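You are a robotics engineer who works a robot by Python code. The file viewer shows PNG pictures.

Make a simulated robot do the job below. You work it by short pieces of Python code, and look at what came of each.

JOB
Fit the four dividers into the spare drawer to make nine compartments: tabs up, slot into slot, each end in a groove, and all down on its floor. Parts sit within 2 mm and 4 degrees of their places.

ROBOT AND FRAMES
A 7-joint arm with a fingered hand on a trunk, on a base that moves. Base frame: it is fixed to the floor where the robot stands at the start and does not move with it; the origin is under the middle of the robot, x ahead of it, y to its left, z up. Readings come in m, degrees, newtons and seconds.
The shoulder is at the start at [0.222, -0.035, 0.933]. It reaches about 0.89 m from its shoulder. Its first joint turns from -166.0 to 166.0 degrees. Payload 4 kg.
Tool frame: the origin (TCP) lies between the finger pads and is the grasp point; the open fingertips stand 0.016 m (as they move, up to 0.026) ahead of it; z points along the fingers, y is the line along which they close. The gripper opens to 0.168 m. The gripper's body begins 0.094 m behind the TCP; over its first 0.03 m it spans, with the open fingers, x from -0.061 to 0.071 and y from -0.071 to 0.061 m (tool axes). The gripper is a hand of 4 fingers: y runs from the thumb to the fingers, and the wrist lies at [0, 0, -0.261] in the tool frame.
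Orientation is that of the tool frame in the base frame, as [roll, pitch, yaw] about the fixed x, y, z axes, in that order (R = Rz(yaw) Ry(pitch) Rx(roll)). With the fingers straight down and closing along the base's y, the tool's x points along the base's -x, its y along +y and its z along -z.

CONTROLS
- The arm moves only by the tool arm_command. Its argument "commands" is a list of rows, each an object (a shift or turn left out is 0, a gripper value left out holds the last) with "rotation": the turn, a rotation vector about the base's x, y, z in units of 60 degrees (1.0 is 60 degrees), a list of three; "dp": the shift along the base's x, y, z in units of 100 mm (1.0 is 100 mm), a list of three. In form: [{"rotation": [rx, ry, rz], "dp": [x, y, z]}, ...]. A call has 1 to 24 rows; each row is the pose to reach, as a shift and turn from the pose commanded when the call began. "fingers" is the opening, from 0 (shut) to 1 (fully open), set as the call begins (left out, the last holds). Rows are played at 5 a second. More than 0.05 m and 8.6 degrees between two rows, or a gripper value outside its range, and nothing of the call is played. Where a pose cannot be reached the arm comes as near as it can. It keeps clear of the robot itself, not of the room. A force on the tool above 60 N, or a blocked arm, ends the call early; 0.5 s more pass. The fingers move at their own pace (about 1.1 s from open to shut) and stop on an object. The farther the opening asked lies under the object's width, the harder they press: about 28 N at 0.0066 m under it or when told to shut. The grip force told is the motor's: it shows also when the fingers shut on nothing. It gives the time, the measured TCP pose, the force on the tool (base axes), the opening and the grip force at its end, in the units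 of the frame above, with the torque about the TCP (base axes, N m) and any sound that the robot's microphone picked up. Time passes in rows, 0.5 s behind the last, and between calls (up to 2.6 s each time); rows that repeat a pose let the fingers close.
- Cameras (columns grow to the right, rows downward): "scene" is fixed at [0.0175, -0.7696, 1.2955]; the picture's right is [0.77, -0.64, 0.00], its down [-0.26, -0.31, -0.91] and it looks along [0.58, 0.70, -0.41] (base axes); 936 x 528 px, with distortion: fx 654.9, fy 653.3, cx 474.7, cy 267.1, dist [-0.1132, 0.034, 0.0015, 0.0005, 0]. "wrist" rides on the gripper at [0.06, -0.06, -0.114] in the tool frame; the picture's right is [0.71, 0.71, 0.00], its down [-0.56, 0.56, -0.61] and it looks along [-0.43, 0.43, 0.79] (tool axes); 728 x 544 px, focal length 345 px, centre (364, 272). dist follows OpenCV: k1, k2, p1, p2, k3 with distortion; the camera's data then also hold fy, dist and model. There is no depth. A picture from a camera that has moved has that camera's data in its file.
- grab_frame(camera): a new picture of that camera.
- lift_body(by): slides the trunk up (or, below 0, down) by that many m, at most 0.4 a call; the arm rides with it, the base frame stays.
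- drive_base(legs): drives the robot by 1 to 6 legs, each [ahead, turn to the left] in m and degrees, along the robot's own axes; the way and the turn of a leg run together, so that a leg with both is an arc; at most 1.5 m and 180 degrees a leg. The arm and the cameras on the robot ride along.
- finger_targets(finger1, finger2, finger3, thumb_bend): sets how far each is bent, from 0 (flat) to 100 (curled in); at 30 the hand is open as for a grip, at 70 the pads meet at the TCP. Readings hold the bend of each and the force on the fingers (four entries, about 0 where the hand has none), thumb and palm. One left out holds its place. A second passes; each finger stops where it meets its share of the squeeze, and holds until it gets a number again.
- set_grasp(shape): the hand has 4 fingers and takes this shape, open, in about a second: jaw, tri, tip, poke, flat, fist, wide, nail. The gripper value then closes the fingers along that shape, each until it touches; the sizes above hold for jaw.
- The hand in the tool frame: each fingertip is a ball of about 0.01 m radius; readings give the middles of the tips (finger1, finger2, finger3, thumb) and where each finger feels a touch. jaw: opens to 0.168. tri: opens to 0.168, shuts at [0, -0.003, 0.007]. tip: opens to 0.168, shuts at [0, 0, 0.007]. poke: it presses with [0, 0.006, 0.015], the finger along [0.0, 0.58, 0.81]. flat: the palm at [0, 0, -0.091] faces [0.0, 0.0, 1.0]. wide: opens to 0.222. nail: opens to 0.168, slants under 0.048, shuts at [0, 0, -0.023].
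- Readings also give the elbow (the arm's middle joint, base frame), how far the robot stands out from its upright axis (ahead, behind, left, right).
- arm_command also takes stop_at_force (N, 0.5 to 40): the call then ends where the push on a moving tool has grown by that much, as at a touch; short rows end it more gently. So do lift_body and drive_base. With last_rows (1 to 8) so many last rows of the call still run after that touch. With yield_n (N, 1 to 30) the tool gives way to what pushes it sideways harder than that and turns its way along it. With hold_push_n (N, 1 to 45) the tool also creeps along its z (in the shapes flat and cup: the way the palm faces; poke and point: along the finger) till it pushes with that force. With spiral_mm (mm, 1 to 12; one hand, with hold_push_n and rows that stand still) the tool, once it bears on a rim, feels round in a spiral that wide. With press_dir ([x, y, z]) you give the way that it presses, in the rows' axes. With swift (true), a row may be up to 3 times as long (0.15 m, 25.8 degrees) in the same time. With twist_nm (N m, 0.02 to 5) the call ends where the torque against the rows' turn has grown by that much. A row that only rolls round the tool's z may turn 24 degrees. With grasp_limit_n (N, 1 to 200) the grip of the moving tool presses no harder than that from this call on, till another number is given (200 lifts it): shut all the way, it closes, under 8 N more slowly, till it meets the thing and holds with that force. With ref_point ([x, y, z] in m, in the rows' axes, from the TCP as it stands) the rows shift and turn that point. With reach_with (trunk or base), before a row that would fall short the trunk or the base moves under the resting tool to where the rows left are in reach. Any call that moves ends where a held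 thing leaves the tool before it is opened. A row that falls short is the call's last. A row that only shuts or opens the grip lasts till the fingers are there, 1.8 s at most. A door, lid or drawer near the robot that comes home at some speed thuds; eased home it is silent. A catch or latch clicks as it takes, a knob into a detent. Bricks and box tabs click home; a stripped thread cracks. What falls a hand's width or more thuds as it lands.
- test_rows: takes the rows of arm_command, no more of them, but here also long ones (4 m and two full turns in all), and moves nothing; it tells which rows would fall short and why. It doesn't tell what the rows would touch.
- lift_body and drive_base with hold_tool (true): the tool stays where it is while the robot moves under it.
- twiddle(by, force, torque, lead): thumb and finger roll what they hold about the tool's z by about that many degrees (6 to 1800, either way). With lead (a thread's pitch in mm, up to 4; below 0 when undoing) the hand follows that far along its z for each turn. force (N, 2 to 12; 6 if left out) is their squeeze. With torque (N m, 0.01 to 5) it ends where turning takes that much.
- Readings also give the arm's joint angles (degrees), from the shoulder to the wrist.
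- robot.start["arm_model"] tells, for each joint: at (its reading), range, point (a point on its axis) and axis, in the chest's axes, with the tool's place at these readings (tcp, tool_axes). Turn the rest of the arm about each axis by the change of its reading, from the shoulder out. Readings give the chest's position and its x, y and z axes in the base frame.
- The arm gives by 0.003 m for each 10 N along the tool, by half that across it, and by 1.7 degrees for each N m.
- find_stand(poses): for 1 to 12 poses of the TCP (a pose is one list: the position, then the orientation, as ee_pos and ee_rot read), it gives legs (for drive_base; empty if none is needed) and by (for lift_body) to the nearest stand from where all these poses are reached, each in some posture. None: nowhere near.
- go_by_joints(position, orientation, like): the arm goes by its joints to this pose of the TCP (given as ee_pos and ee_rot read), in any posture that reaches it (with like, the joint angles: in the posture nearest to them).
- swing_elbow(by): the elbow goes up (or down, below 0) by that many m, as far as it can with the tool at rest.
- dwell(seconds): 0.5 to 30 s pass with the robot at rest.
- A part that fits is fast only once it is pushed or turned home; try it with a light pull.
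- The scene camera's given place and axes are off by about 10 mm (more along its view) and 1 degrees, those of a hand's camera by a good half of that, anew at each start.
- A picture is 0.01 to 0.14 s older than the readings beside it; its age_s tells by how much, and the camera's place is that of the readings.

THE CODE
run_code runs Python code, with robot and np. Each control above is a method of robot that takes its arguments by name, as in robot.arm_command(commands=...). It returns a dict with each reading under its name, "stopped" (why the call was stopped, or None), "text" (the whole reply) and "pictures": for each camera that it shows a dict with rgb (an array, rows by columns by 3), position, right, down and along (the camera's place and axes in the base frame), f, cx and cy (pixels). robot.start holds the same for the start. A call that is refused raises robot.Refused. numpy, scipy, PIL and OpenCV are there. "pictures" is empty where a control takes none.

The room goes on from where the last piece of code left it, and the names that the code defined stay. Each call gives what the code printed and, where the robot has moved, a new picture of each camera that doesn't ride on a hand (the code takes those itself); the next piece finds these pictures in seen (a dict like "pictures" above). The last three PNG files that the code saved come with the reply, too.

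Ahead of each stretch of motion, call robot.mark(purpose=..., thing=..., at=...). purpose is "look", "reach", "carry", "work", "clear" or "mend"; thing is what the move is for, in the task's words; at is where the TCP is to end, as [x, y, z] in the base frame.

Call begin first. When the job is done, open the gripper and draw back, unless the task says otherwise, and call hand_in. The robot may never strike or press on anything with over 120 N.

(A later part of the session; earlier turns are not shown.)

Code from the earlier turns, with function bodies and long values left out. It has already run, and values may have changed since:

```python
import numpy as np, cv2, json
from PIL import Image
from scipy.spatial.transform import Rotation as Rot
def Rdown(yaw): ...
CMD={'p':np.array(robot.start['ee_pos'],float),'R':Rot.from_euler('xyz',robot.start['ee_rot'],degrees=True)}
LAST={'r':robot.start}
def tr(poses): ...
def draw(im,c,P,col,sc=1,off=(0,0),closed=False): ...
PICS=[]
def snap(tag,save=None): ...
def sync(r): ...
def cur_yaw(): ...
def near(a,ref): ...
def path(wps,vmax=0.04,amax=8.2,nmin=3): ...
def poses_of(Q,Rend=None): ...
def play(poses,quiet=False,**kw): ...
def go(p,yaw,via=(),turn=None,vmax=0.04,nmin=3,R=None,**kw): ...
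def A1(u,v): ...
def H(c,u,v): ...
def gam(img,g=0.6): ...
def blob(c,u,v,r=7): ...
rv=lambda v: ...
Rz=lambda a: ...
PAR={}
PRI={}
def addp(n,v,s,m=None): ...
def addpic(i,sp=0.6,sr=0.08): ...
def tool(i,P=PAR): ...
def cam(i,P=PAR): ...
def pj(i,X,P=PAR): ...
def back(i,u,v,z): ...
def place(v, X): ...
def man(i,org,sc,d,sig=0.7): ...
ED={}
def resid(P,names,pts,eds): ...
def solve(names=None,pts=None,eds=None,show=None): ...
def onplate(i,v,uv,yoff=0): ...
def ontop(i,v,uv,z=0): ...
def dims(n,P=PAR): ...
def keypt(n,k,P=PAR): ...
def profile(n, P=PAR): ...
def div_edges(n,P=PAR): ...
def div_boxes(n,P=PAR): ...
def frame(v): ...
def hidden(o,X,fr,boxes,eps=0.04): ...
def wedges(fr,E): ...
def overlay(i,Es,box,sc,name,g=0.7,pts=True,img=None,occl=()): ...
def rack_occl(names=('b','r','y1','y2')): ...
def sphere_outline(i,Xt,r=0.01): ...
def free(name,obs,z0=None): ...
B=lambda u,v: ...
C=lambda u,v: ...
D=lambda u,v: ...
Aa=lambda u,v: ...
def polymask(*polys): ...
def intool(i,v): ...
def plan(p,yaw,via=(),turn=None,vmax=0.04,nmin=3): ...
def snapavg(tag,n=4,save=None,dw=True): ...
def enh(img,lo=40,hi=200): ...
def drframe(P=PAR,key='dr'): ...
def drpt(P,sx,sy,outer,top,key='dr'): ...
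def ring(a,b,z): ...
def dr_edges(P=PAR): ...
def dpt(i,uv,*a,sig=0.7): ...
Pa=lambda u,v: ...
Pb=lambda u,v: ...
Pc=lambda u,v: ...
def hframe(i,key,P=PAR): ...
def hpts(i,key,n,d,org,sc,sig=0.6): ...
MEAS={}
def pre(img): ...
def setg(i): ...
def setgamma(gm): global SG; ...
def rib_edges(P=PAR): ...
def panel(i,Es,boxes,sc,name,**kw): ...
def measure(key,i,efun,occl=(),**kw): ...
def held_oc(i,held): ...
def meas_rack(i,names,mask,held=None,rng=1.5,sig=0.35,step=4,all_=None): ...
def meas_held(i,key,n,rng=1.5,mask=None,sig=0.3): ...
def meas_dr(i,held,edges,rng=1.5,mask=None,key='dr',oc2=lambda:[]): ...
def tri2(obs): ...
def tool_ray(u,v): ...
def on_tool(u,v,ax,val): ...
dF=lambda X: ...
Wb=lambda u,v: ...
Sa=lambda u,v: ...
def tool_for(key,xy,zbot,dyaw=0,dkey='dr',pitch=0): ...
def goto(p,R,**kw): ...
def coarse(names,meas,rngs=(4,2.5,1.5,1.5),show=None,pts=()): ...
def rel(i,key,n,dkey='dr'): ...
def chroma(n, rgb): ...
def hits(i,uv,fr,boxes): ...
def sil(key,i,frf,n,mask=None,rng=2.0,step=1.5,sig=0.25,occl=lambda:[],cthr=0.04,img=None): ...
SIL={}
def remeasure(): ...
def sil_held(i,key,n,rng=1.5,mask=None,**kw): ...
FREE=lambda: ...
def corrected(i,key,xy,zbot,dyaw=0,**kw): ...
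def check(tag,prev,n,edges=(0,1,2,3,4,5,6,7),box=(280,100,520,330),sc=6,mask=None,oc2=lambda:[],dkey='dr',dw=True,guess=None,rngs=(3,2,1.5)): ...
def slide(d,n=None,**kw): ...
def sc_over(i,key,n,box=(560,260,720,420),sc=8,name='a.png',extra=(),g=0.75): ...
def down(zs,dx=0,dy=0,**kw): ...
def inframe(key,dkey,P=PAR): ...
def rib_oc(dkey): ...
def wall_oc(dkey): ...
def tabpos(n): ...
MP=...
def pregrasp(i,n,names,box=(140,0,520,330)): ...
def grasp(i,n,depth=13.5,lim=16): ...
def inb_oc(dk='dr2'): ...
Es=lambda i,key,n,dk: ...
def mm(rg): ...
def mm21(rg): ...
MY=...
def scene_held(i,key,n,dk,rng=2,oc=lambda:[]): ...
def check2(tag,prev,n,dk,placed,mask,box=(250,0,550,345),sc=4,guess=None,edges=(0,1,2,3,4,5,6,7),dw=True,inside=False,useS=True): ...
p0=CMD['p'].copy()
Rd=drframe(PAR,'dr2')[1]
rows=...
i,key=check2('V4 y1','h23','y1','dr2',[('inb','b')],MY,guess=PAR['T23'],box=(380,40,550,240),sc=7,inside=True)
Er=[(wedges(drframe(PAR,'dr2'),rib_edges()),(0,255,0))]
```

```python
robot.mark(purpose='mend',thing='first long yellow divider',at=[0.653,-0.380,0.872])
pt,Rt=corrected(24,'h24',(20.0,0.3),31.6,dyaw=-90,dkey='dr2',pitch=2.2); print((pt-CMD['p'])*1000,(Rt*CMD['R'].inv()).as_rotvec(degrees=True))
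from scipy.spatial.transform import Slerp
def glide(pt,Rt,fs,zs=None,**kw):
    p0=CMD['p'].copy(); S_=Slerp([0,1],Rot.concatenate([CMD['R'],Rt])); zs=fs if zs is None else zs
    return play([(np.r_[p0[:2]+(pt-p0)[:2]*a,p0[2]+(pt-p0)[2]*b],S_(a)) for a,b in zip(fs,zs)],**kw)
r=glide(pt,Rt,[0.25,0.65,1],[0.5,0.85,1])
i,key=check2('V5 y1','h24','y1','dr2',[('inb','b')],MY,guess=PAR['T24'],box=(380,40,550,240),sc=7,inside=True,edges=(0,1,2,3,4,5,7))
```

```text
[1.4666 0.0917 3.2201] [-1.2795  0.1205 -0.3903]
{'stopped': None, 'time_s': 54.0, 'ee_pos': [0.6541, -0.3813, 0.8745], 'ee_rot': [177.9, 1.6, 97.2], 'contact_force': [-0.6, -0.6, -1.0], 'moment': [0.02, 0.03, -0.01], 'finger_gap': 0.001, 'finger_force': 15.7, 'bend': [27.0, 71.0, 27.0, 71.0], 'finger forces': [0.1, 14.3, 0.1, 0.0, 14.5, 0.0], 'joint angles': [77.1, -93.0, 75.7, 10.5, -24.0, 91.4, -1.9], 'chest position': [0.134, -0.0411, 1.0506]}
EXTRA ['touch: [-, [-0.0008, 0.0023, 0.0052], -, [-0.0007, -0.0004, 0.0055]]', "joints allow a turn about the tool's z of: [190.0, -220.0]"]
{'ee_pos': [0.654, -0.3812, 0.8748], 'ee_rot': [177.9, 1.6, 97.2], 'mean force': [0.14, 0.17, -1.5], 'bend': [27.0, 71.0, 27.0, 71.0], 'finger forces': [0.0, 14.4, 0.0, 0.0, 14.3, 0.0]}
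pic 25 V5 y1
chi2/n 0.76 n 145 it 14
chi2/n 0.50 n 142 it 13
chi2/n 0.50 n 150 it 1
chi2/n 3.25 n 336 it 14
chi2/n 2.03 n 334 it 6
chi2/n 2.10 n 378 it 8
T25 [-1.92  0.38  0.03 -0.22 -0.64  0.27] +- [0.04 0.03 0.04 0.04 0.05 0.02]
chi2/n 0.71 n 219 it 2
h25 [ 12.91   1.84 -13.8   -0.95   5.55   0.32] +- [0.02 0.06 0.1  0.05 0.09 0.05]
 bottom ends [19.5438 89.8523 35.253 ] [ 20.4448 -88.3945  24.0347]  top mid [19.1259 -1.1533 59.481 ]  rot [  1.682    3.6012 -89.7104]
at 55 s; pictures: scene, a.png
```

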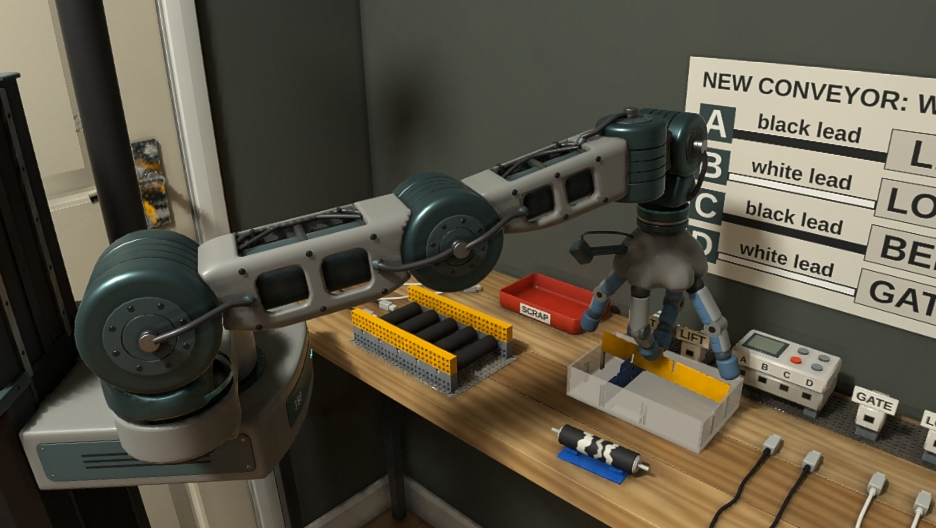

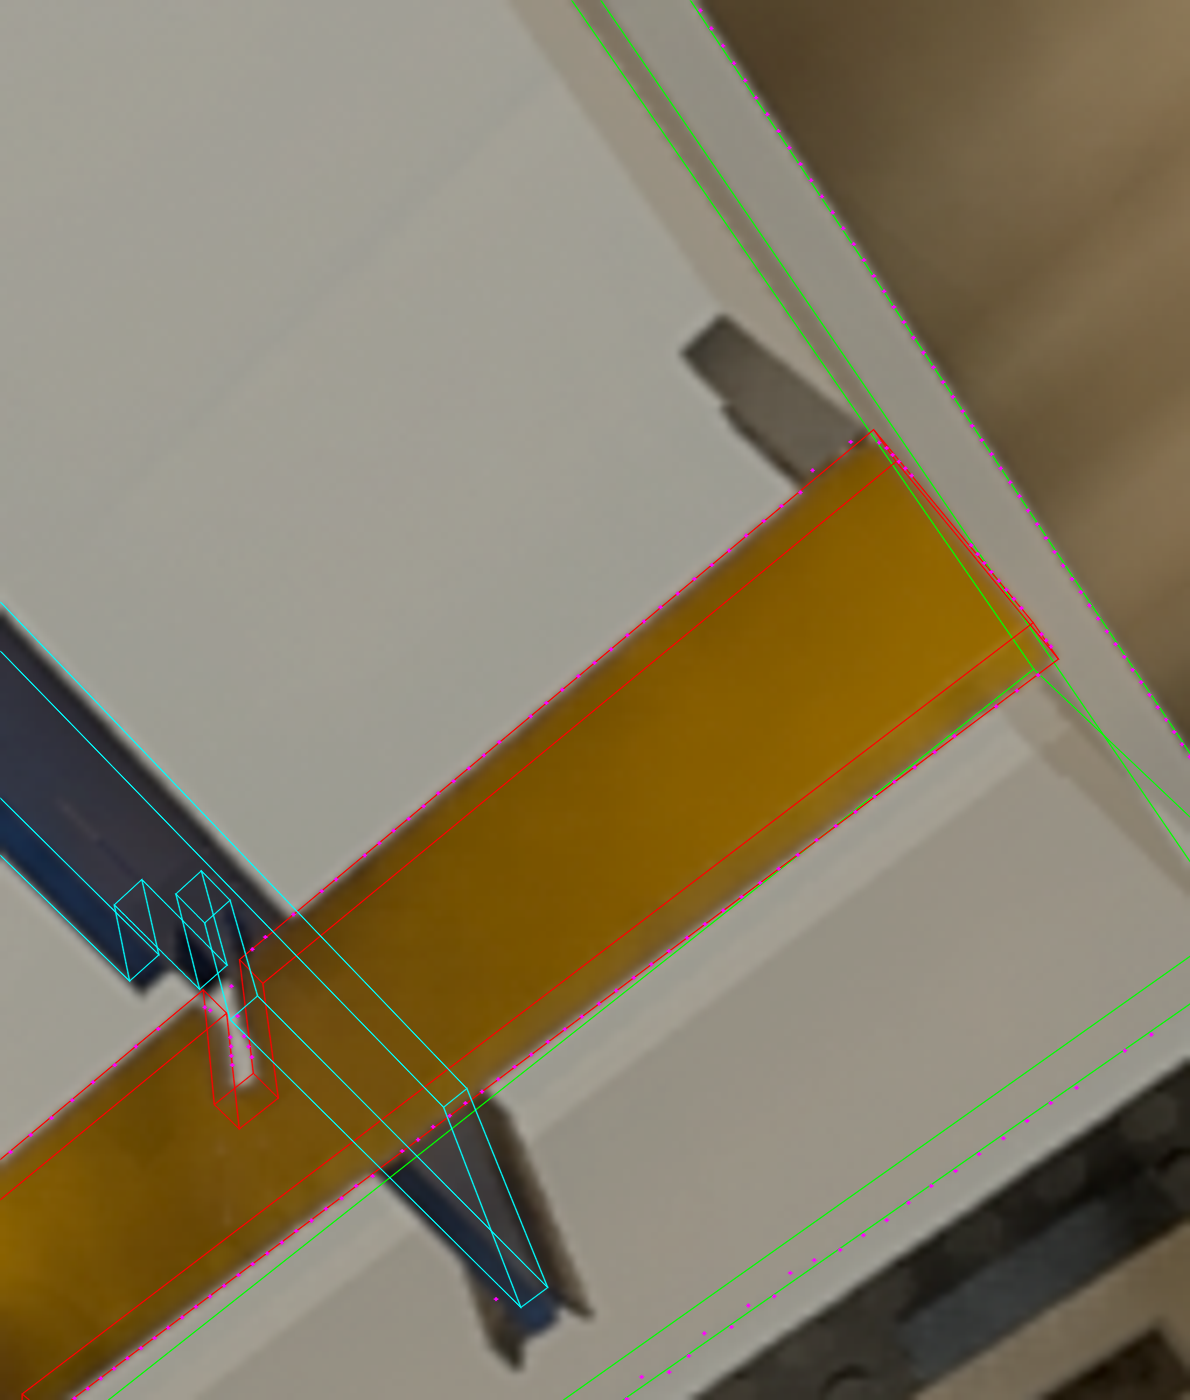

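```python
Image.fromarray(gam(PICS[25]['rgb'],0.8)).resize((1456,1088),Image.LANCZOS).save('a.png')
sc_over(25,None,'y1',box=(560,300,780,460),sc=6,name='b.png',extra=[(wedges(drframe(PAR,'dr2'),dr_edges()),(0,255,0))])
```

```text
at 55 s; pictures: a.png, b.png
```

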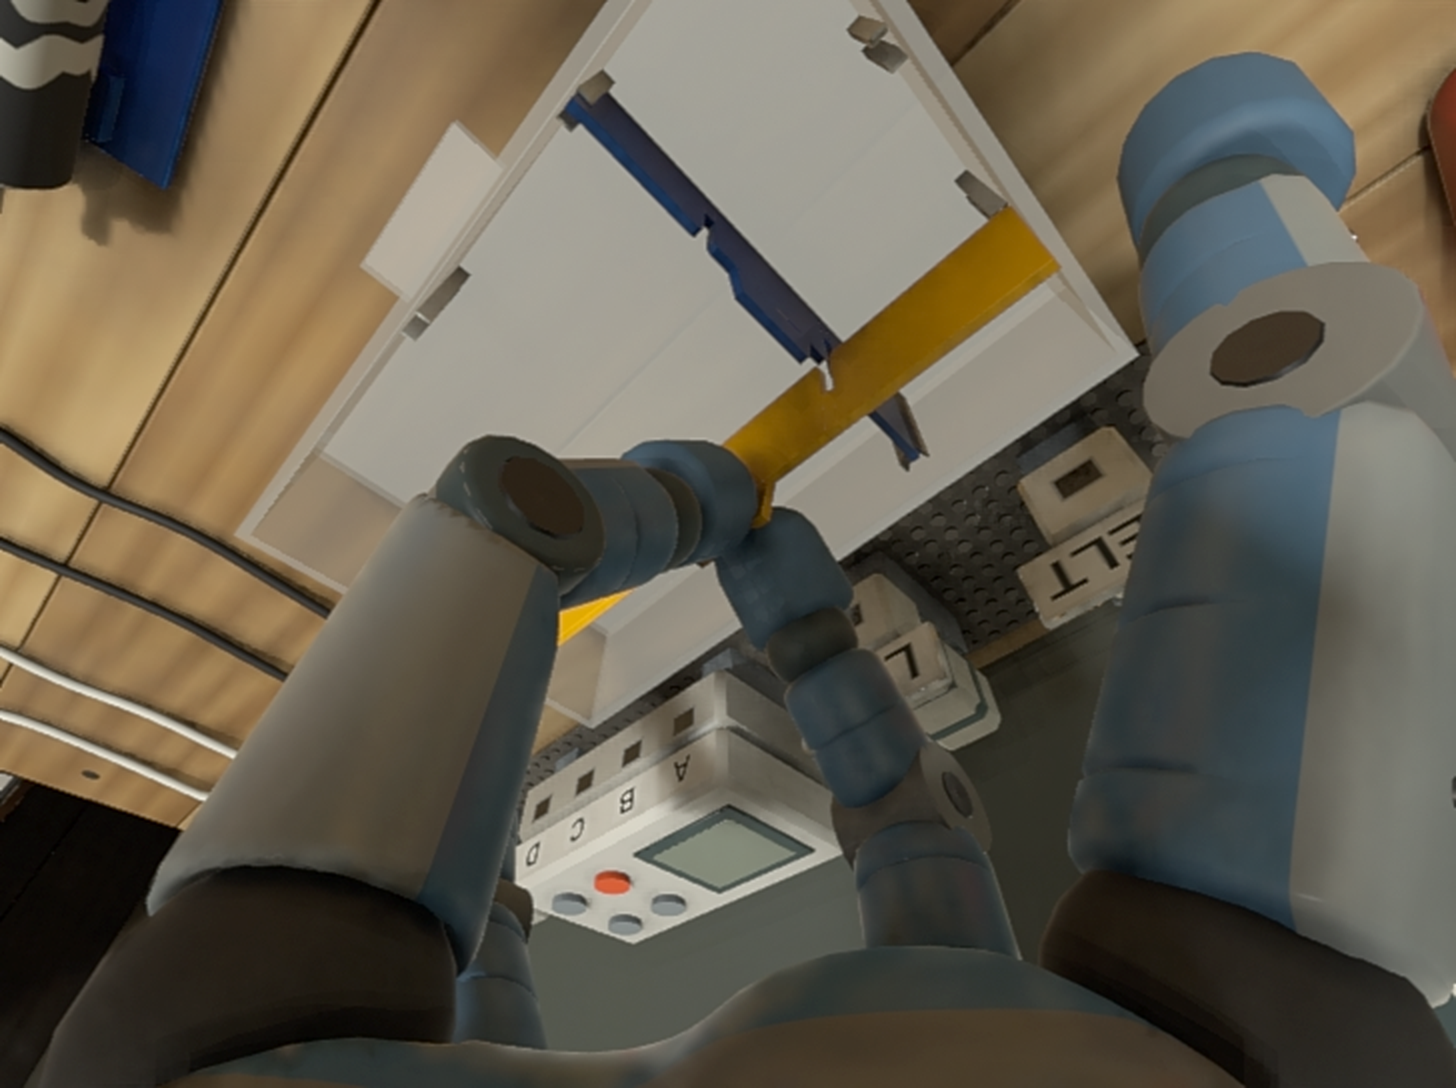

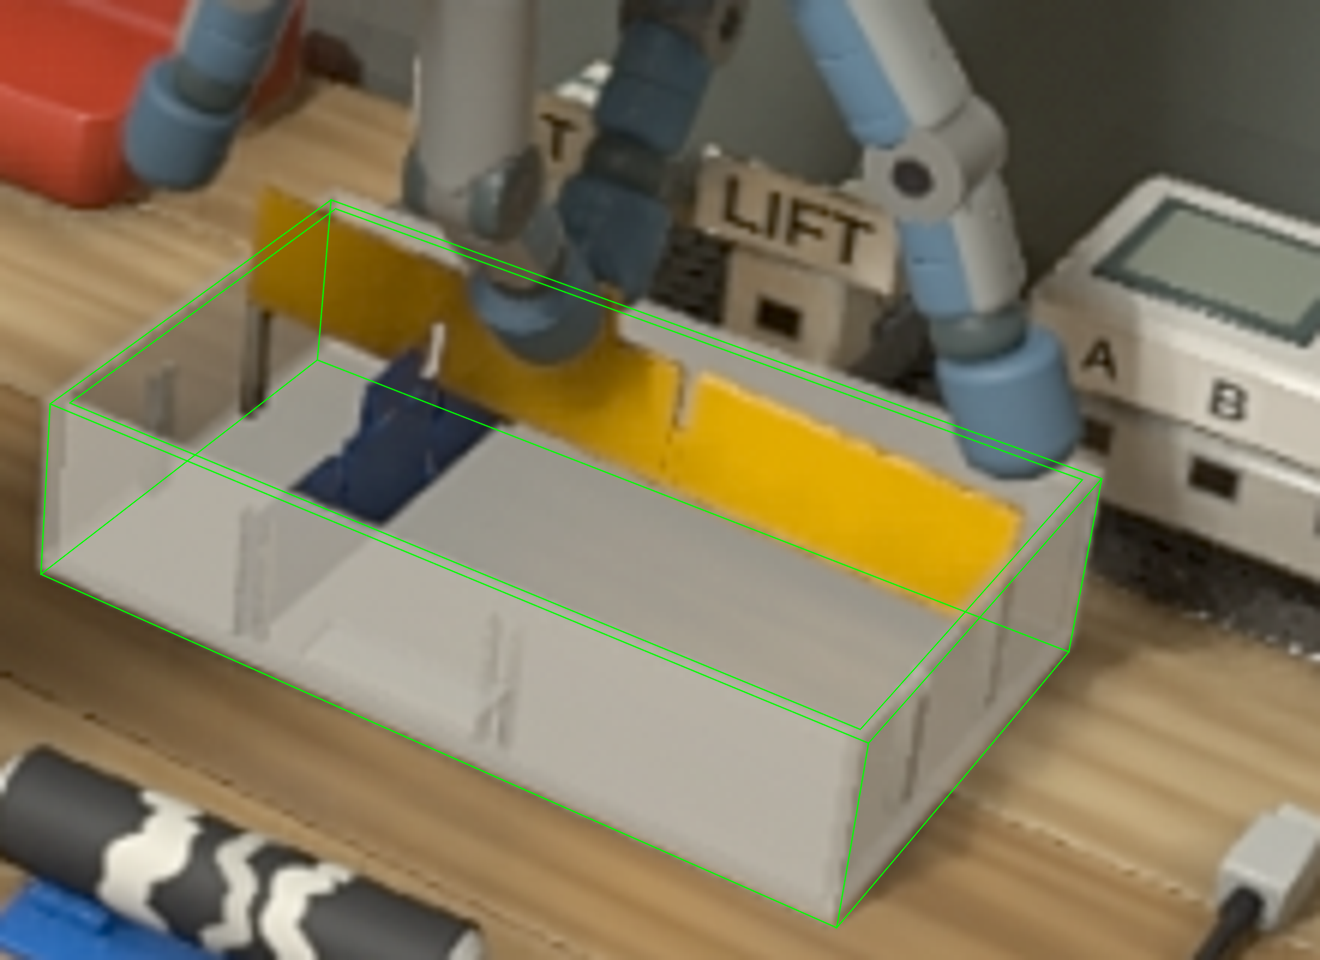

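```python
def loose(i):
    PRI[f'T{i}']=(np.zeros(6),np.array([10,10,10,3,3,3.]))
def drop(i):
    for D_ in (ED,MEAS,SIL):
        for k in [k for k in D_ if k[-1]==i]: D_.pop(k)
loose(25); PAR['T25']=np.zeros(6)
cp=[(25,(lambda P,a=a: drpt(P,*a,key='dr2')),np.array(uv)/2,0.6) for uv,a in [((1140,356),(1,1,1,1)),((234,535),(-1,-1,1,1)),((252,535),(-1,-1,0,1)),((592,728),(1,-1,1,1)),((607,0),(-1,1,1,1))][:4]]
cp+=[(25,(lambda P,X=X: drframe(P,'dr2')[0]+drframe(P,'dr2')[1]@np.array(X)/1000),np.array(uv)/2,0.6) for uv,X in [((846,31),(-23.2,86.3,3)),((954,180),(16.8,86.3,3)),((612,85),(-51.4,44.9,3))]]
solve(names=['T25'],pts=cp,eds=[])
def mm(rg): meas_dr(25,('h25','y1'),[0,1,2,3,4,5,7],rng=rg,mask=MY,key='dr2'); return [('dr',25)]
coarse(['T25'],mm,(1.5,1.5,1.5))
solve(names=['h25'],pts=[],eds=[ED[('h25',25)]])
rel(25,'h25','y1','dr2')
def full_over(i,key,n,dk,placed,box,sc,name):
    overlay(i,[(wedges(drframe(PAR,dk),dr_edges()),(0,255,0)),(wedges(drframe(PAR,dk),rib_edges()),(0,160,0))]+([(wedges(hframe(i,key),div_edges(n)),(255,0,0))] if key else [])+[(wedges(inframe(k,dk),div_edges(m)),(0,255,255)) for k,m in placed],box,sc,name,g=0.8,pts=False)
full_over(25,'h25','y1','dr2',[('inb','b')],(390,60,580,240),7,'a.png')
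full_over(25,'h25','y1','dr2',[('inb','b')],(100,0,620,380),3,'b.png')
```

```text
chi2/n 0.21 n 20 it 14
T25 [-1.52  1.02 -2.14 -0.69  1.17  0.47] +- [0.32 0.26 0.31 0.21 0.28 0.11]
chi2/n 0.61 n 520 it 8
chi2/n 0.21 n 522 it 1
chi2/n 0.14 n 523 it 1
T25 [-1.79  0.5  -1.77 -0.23  1.06  0.71] +- [0.02 0.02 0.02 0.02 0.04 0.01]
chi2/n 0.50 n 150 it 2
h25 [ 12.89   1.74 -13.57  -0.94   5.33   0.22] +- [0.03 0.08 0.14 0.06 0.1  0.06]
 bottom ends [18.0604 90.04   33.5646] [ 19.6782 -88.1996  22.314 ]  top mid [18.8805 -0.9638 57.7889]  rot [  0.0113   3.6116 -89.48  ]
at 55 s; pictures: a.png, b.png
```

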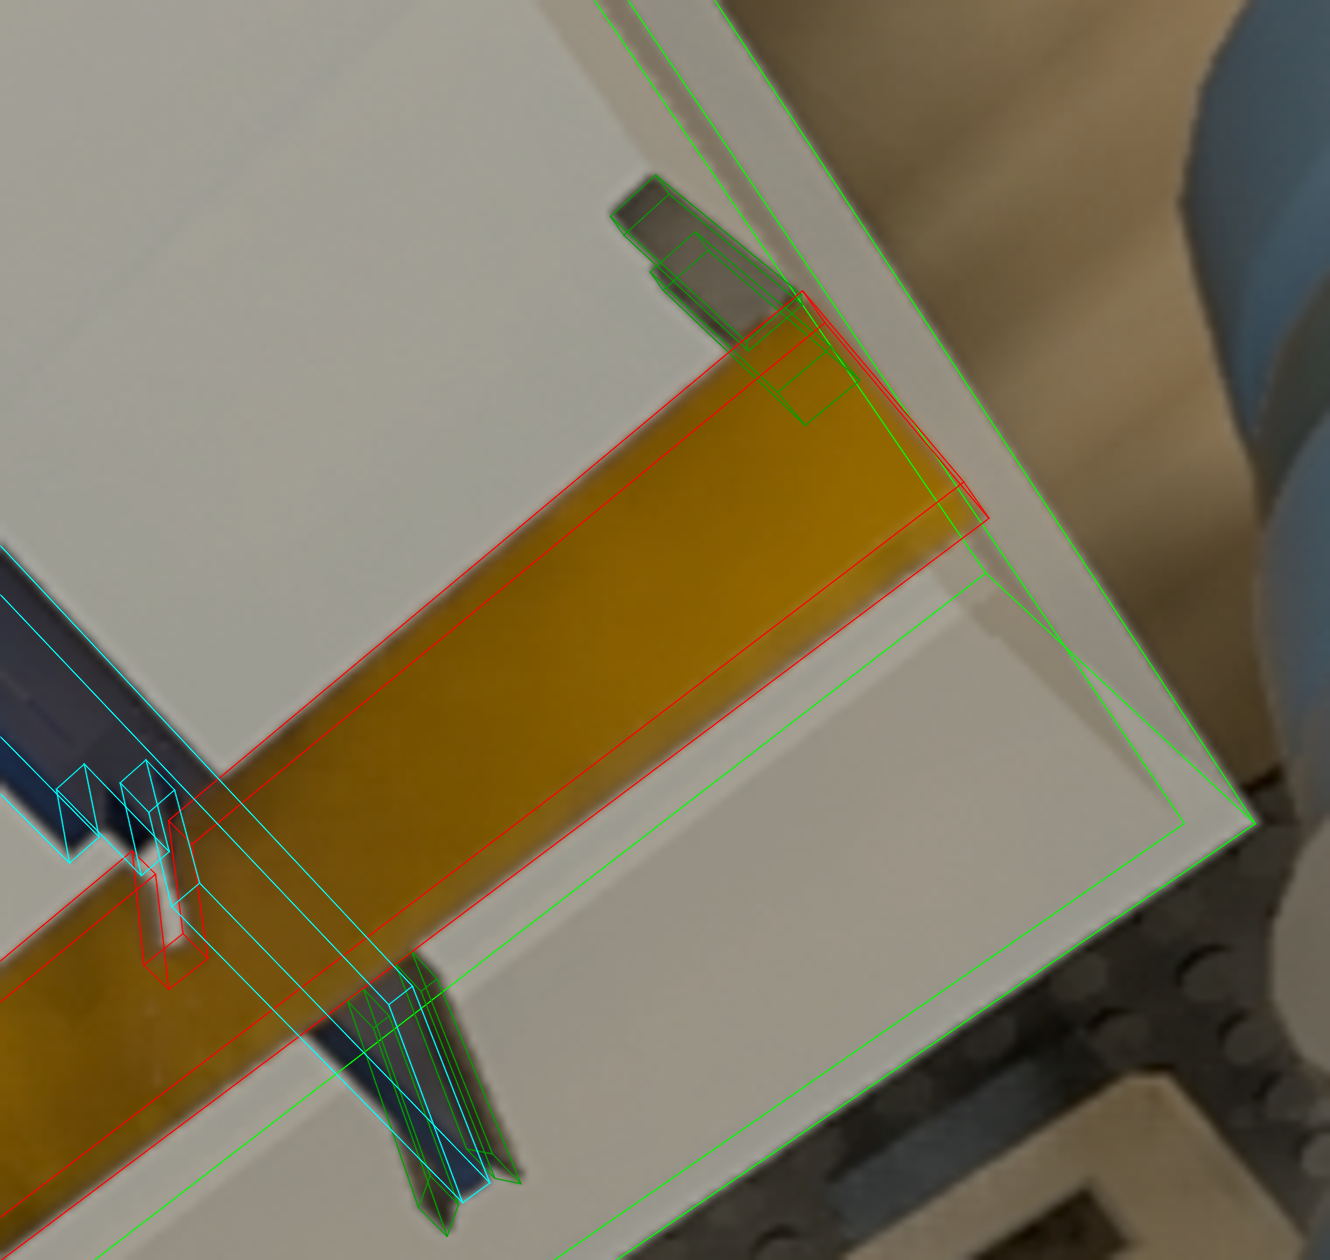

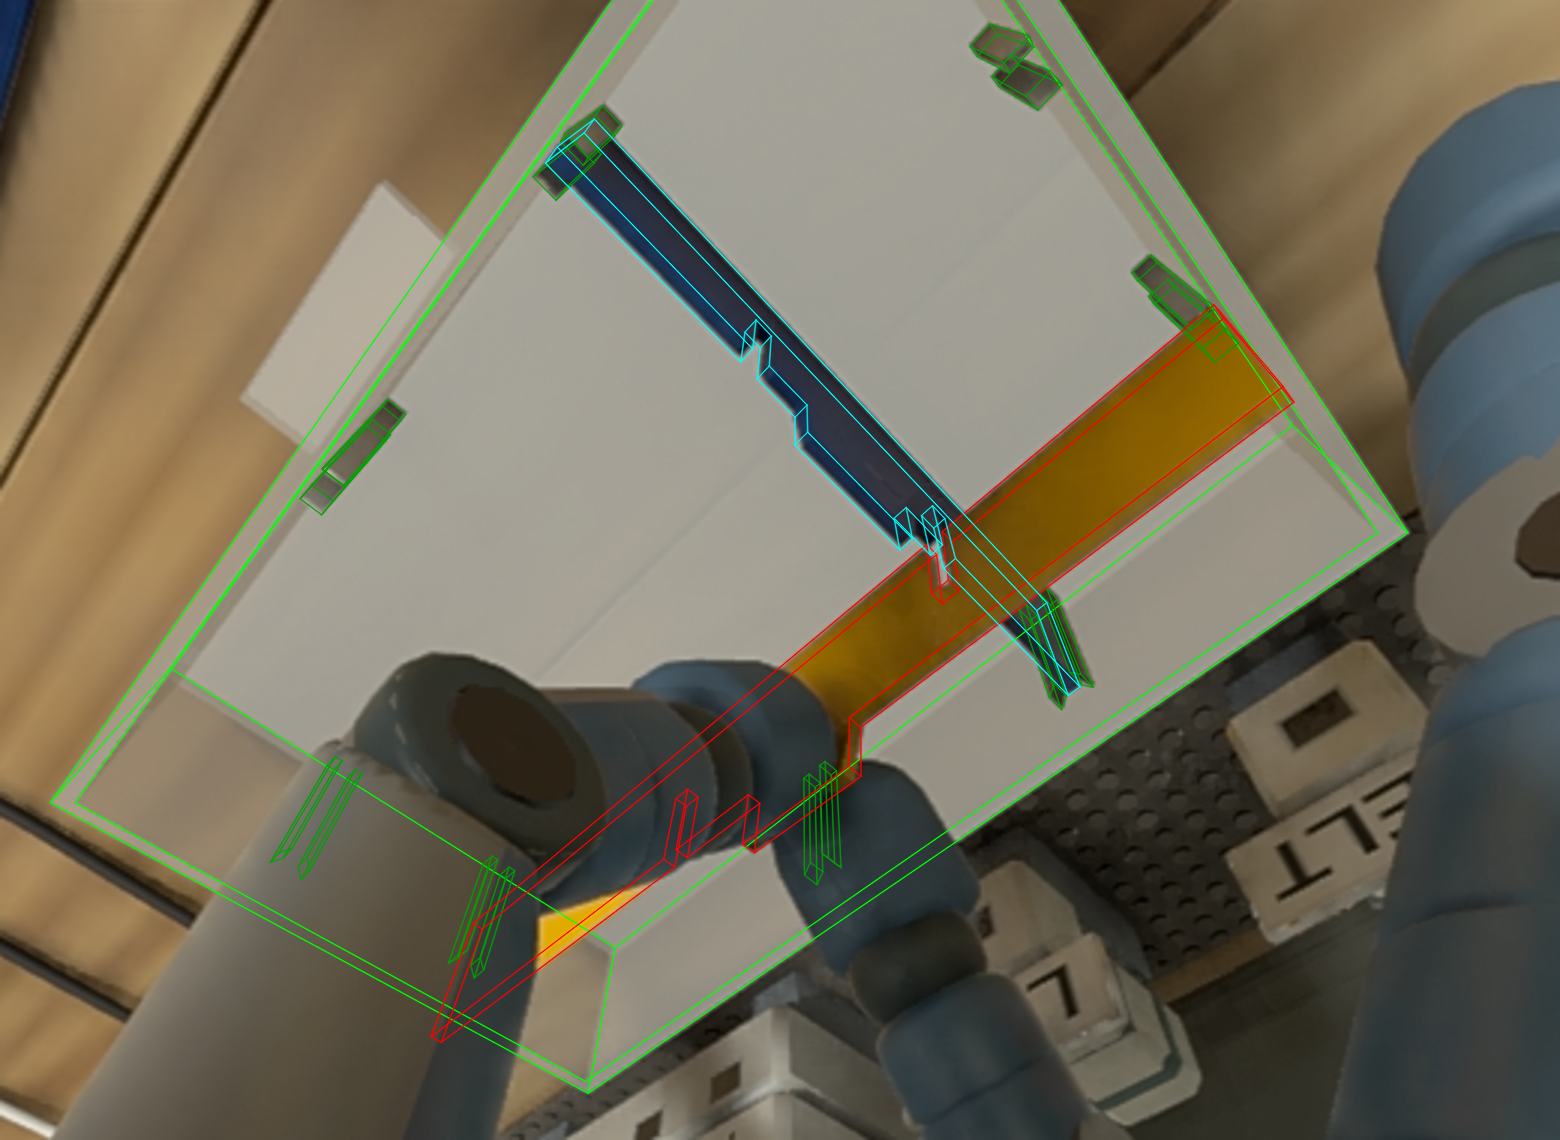

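```python
drop(25); drop(24)
p0=CMD['p'].copy(); Rd=drframe(PAR,'dr2')[1]
r=play([(p0+Rd@np.array(d)/1000,CMD['R']) for d in [(-0.3,0,-1.1),(-0.6,0,-2.2),(-0.6,0,-2.2),(-0.6,0,-2.2)]])
print(r.get('mean force'))
```

```text
{'stopped': None, 'time_s': 55.4, 'ee_pos': [0.6533, -0.3812, 0.8735], 'ee_rot': [177.9, 1.6, 97.2], 'contact_force': [0.0, -0.3, -1.5], 'moment': [0.01, 0.0, 0.02], 'finger_gap': 0.001, 'finger_force': 15.8, 'bend': [27.0, 71.0, 27.0, 71.0], 'finger forces': [0.0, 14.5, 0.1, 0.0, 14.3, 0.0], 'joint angles': [77.0, -93.0, 76.0, 10.2, -24.1, 91.4, -1.9], 'chest position': [0.1339, -0.0411, 1.0507]}
EXTRA ['mean force: [0.29, -0.38, -0.81]', 'touch: [-, [-0.0004, 0.0027, 0.0051], -, [-0.0004, -0.0007, 0.0054]]', "joints allow a turn about the tool's z of: [190.0, -220.0]"]
[0.29, -0.38, -0.81]
at 55 s; pictures: scene
```

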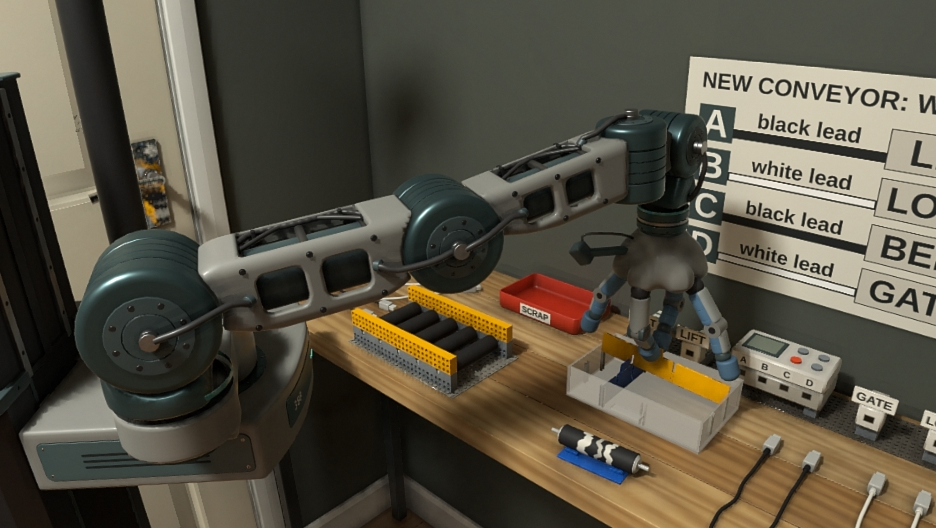

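```python
r=play([(CMD['p']+[0,0,-0.0006],CMD['R'])],quiet=True)
r=play([(CMD['p'],CMD['R'])],fingers=0.055); print(r['fingertips'])
i=snapavg('y1 released wedged',save='a.png'); setg(i); print(LAST['r']['fingertips'])
```

```text
EXTRA ['touch: [-, [-0.0004, 0.002, 0.005], -, [0.0002, -0.0015, 0.0059]]', "joints allow a turn about the tool's z of: [190.0, -220.0]"]
{'stopped': None, 'time_s': 57.0, 'ee_pos': [0.6529, -0.3808, 0.8728], 'ee_rot': [177.9, 1.7, 97.2], 'contact_force': [-0.3, -0.3, 0.2], 'moment': [0.05, 0.01, 0.0], 'finger_gap': 0.0094, 'finger_force': 0.0, 'bend': [9.0, 68.0, 9.0, 67.0], 'finger forces': [0.1, 0.0, 0.0, 0.0, 0.0, 0.0], 'joint angles': [77.0, -93.0, 76.3, 9.8, -24.1, 91.5, -1.8], 'chest position': [0.1338, -0.041, 1.0507]}
EXTRA ['mean force: [-0.1, -0.06, 0.13]', "joints allow a turn about the tool's z of: [190.0, -220.0]"]
[[0.1197, 0.0003, -0.0089], [0.0001, 0.0133, 0.0077], [-0.1188, -0.0002, -0.0077], [-0.0003, -0.0147, 0.0059]]
{'ee_pos': [0.653, -0.3808, 0.8728], 'ee_rot': [177.9, 1.7, 97.2], 'mean force': [-0.25, -0.46, -0.64], 'bend': [5.0, 68.0, 5.0, 67.0], 'finger forces': [0.0, 0.0, 0.0, 0.1, 0.1, 0.1]}
pic 26 y1 released wedged
[[0.1241, 0.0, -0.0124], [0.0002, 0.0139, 0.0068], [-0.1243, 0.0001, -0.012], [-0.0003, -0.0147, 0.0059]]
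at 58 s; pictures: scene, a.png
```

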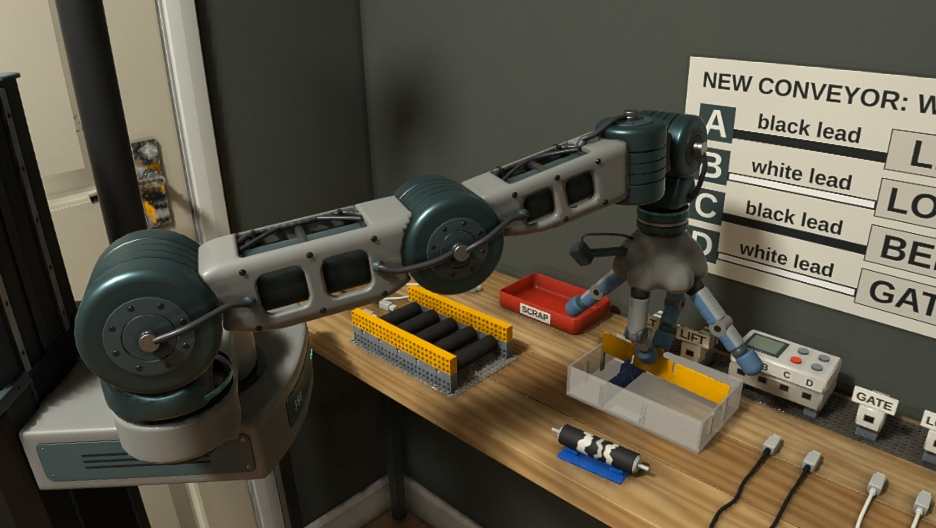

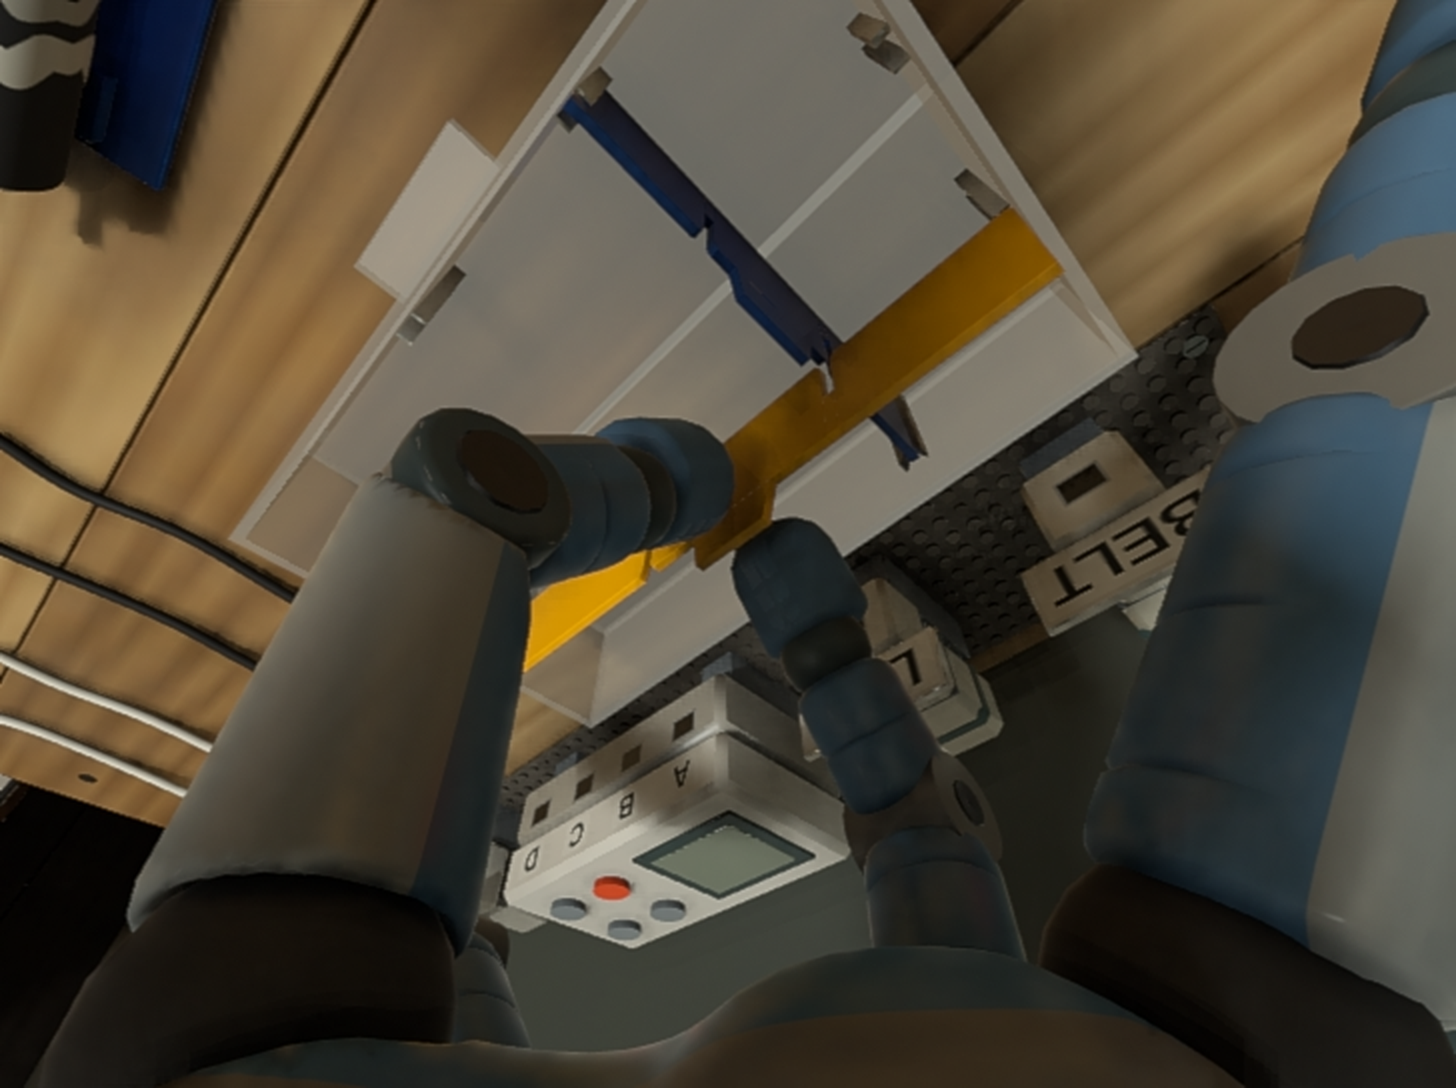

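```python
addp('dr3',PAR['dr2']+[1,-0.5,-0.5],[5,5,2]); addp('iny1',[18.9,-0.9,57.8,0,3.6,-89.5],[2,2,2,2,2,2]); PAR['T26']=PAR['T22'].copy(); PRI['T26']=(PAR['T22'].copy(),np.array([.3,.3,.5,.06,.06,.06]))
addp('inb2',PAR['inb'],[1,1,0.5,1.5,0.3,0.5])
def cpts(i,dk,l): return [(i,(lambda P,a=a: drpt(P,*a,key=dk)),np.array(uv)/2,0.6) for uv,a in l]
solve(names=['dr3'],pts=cpts(26,'dr3',[((1140,358),(1,1,1,1)),((228,538),(-1,-1,1,1)),((246,538),(-1,-1,0,1)),((591,729),(1,-1,1,1))]),eds=[])
def fit_free(i,dk,placed,mask,names,rngs=(2.5,2,1.5,1.5),edges=(0,1,2,3,4,5,7)):
    poc=lambda skip=None: [(inframe(k,dk),div_boxes(m)) for k,m in placed if k!=skip]
    def mm(rg):
        meas_dr(i,None,list(edges),rng=min(rg,1.8),mask=mask,key=dk,oc2=poc)
        for k,m in placed: sil((k,i),i,lambda P,k=k: inframe(k,dk,P),m,mask=mask,rng=rg,cthr=0.03,occl=lambda k=k: rib_oc(dk)+wall_oc(dk)+poc(k))
        return [('dr',i)]+[(k,i) for k,m in placed]
    coarse(names,mm,rngs)
    for k,m in placed:
        fp,fR=frame(PAR[k]); L,H=dims(m)[:2]; f=lambda X: fp*1000+fR@np.array(X); print(k,'bottom ends',f((-L/2,0,-H)),f((L/2,0,-H)))
fit_free(26,'dr3',[('inb2','b'),('iny1','y1')],MP,['dr3','T26','iny1','inb2'])
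full_over(26,None,None,'dr3',[('inb2','b'),('iny1','y1')],(250,60,580,370),4,'a.png')
p,R=tool(26); p_,R_=drframe(PAR,'dr3'); print('TCP in drawer',R_.T@(p-p_)*1000, Rot.from_matrix(R_.T@R).as_euler('xyz',degrees=True))
panel(26,[(wedges(drframe(PAR,'dr3'),rib_edges()),(0,255,0)),(wedges(inframe('iny1','dr3'),div_edges('y1')),(0,255,255))],[(470,80,520,120)],16,'b.png',g=0.8)
```

```text
chi2/n 0.15 n 11 it 3
dr3 [ 637.68 -394.54    6.64] +- [0.17 0.18 0.1 ]
chi2/n 0.60 n 708 it 8
chi2/n 0.38 n 700 it 5
chi2/n 0.41 n 719 it 5
chi2/n 0.34 n 710 it 4
dr3 [ 637.54 -394.62    6.79] +- [0.3  0.3  0.06]
T26 [-0.3   0.22 -0.47 -0.03  0.02  0.  ] +- [0.3  0.3  0.02 0.02 0.03 0.06]
iny1 [ 18.68  -1.01  57.9    0.37   3.73 -89.49] +- [0.08 0.03 0.13 0.07 0.11 0.06]
inb2 [-0.25 41.94 32.68 -0.48 -0.05  0.08] +- [0.12 0.09 0.31 0.47 0.19 0.07]
inb2 bottom ends [-54.6164  41.6207   2.7249] [54.1807 41.7714  2.8247]
iny1 bottom ends [18.0482 90.0502 33.8622] [ 19.6716 -88.1656  22.2414]
TCP in drawer [16.3226 12.2915 70.2696] [177.9063   1.748   90.4217]
at 58 s; pictures: a.png, b.png
```

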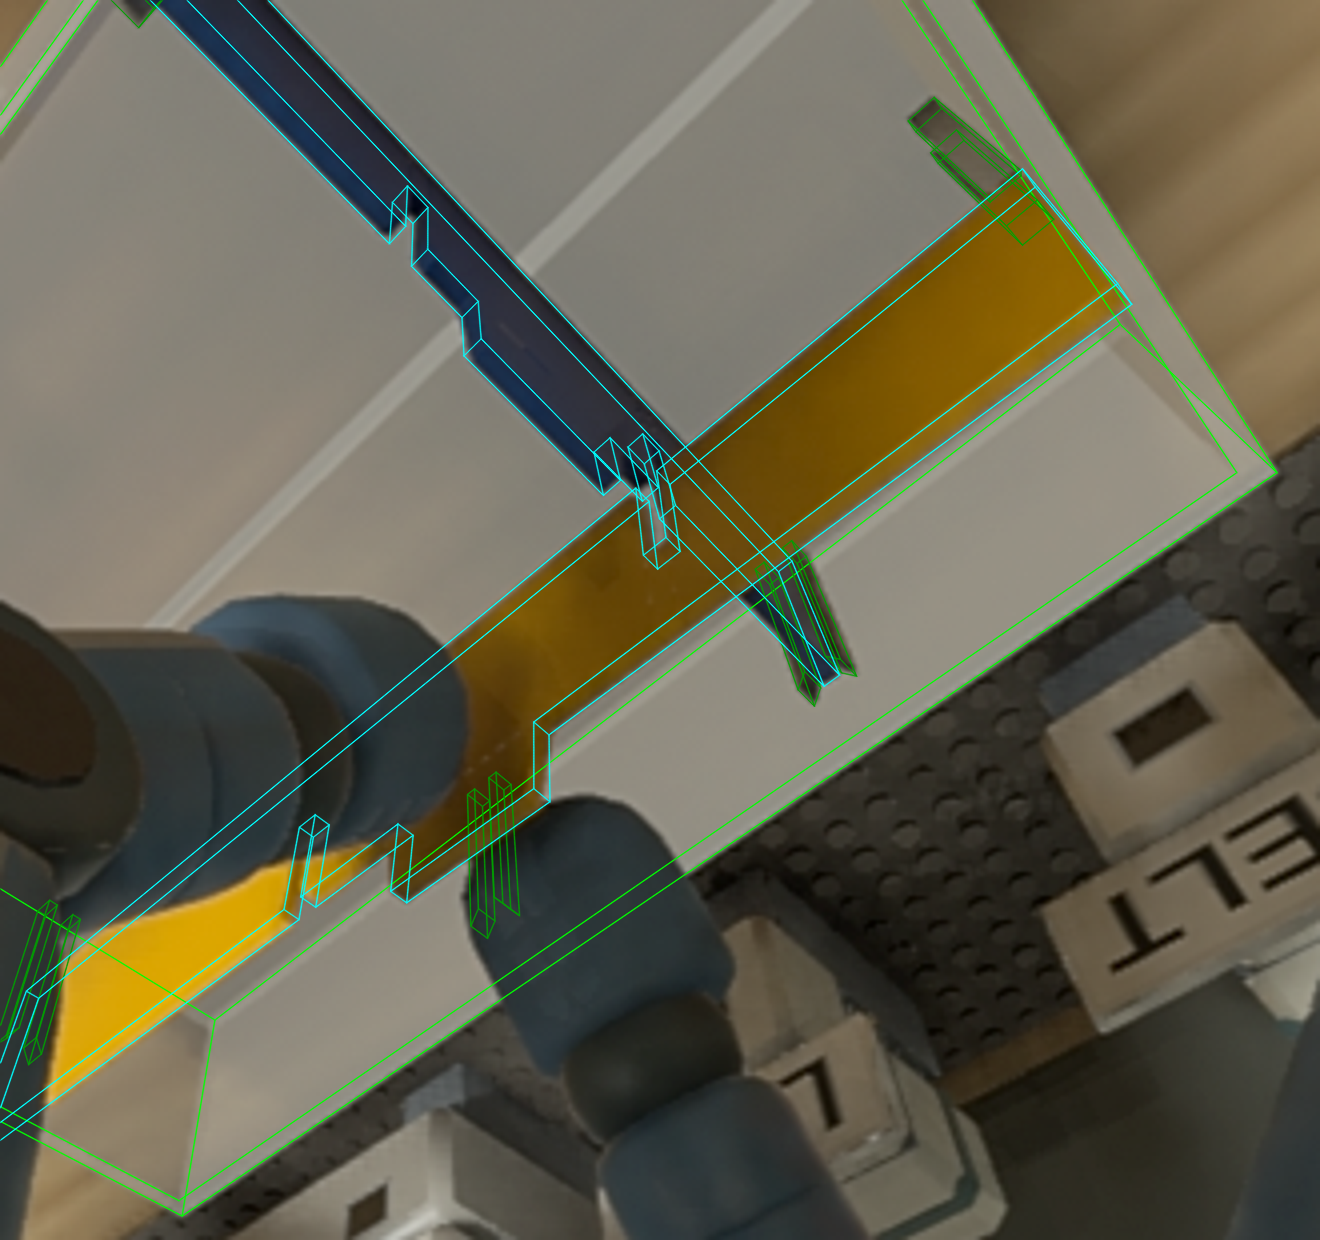

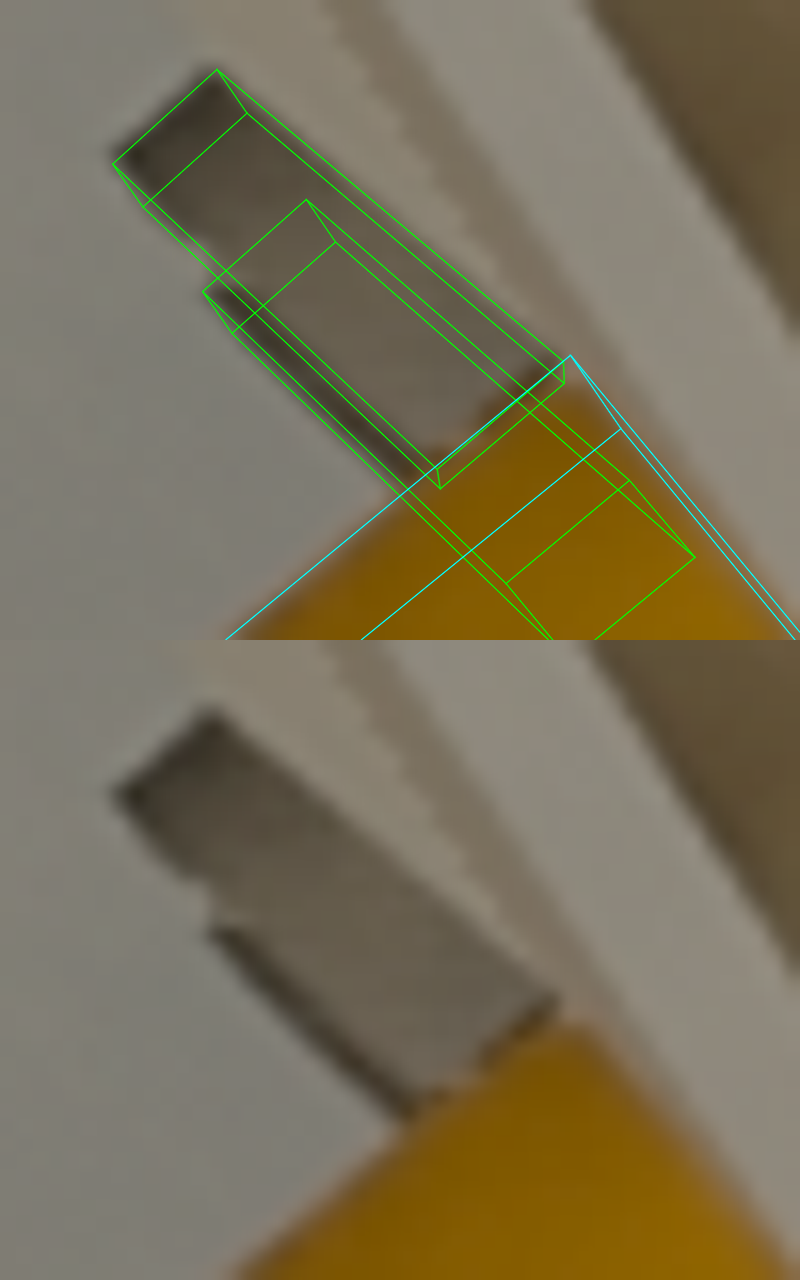

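```python
def tcp_in(i,dk):
    p,R=tool(i); p_,R_=drframe(PAR,dk); return R_.T@(p-p_)*1000
d=np.array([16.55,68,62.9])-tcp_in(26,'dr3'); print(d)
tgt=CMD['p']+R_@d/1000
robot.mark(purpose='mend',thing='first long yellow divider',at=[float(x) for x in tgt])
r=glide(tgt,CMD['R'],[0.08,0.25,0.5,0.75,0.92,1],[0,0.1,0.35,0.65,0.9,1])
i=snapavg('at high end',save='a.png',dw=False); setg(i); PAR[f'T{i}']=PAR['T26'].copy()
fit_free(i,'dr3',[('inb2','b'),('iny1','y1')],MP,[f'T{i}'])
print(tcp_in(i,'dr3'))
full_over(i,None,None,'dr3',[('inb2','b'),('iny1','y1')],(100,60,520,400),3,'b.png')
```

```text
[ 0.2274 55.7085 -7.3696]
{'stopped': None, 'time_s': 59.1, 'ee_pos': [0.6467, -0.3258, 0.8644], 'ee_rot': [177.9, 1.7, 97.2], 'contact_force': [-0.3, 0.1, 0.2], 'moment': [0.0, -0.01, -0.02], 'finger_gap': 0.0094, 'finger_force': 0.1, 'bend': [5.0, 68.0, 4.0, 67.0], 'finger forces': [0.0, 0.1, 0.1, 0.0, 0.0, 0.0], 'joint angles': [83.5, -104.6, 78.4, 7.2, -24.6, 92.1, 3.7], 'chest position': [0.1338, -0.041, 1.0507]}
EXTRA ["joints allow a turn about the tool's z of: [180.0, -230.0]"]
pic 27 at high end
chi2/n 0.82 n 530 it 5
chi2/n 0.36 n 521 it 3
chi2/n 0.35 n 527 it 1
chi2/n 0.35 n 529 it 0
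T27 [-0.12 -0.27 -0.26 -0.04 -0.02  0.01] +- [0.02 0.02 0.03 0.02 0.03 0.01]
inb2 bottom ends [-54.6164  41.6207   2.7249] [54.1807 41.7714  2.8247]
iny1 bottom ends [18.0482 90.0502 33.8622] [ 19.6716 -88.1656  22.2414]
[16.8512 67.4037 62.5289]
at 59 s; pictures: scene, a.png, b.png
```

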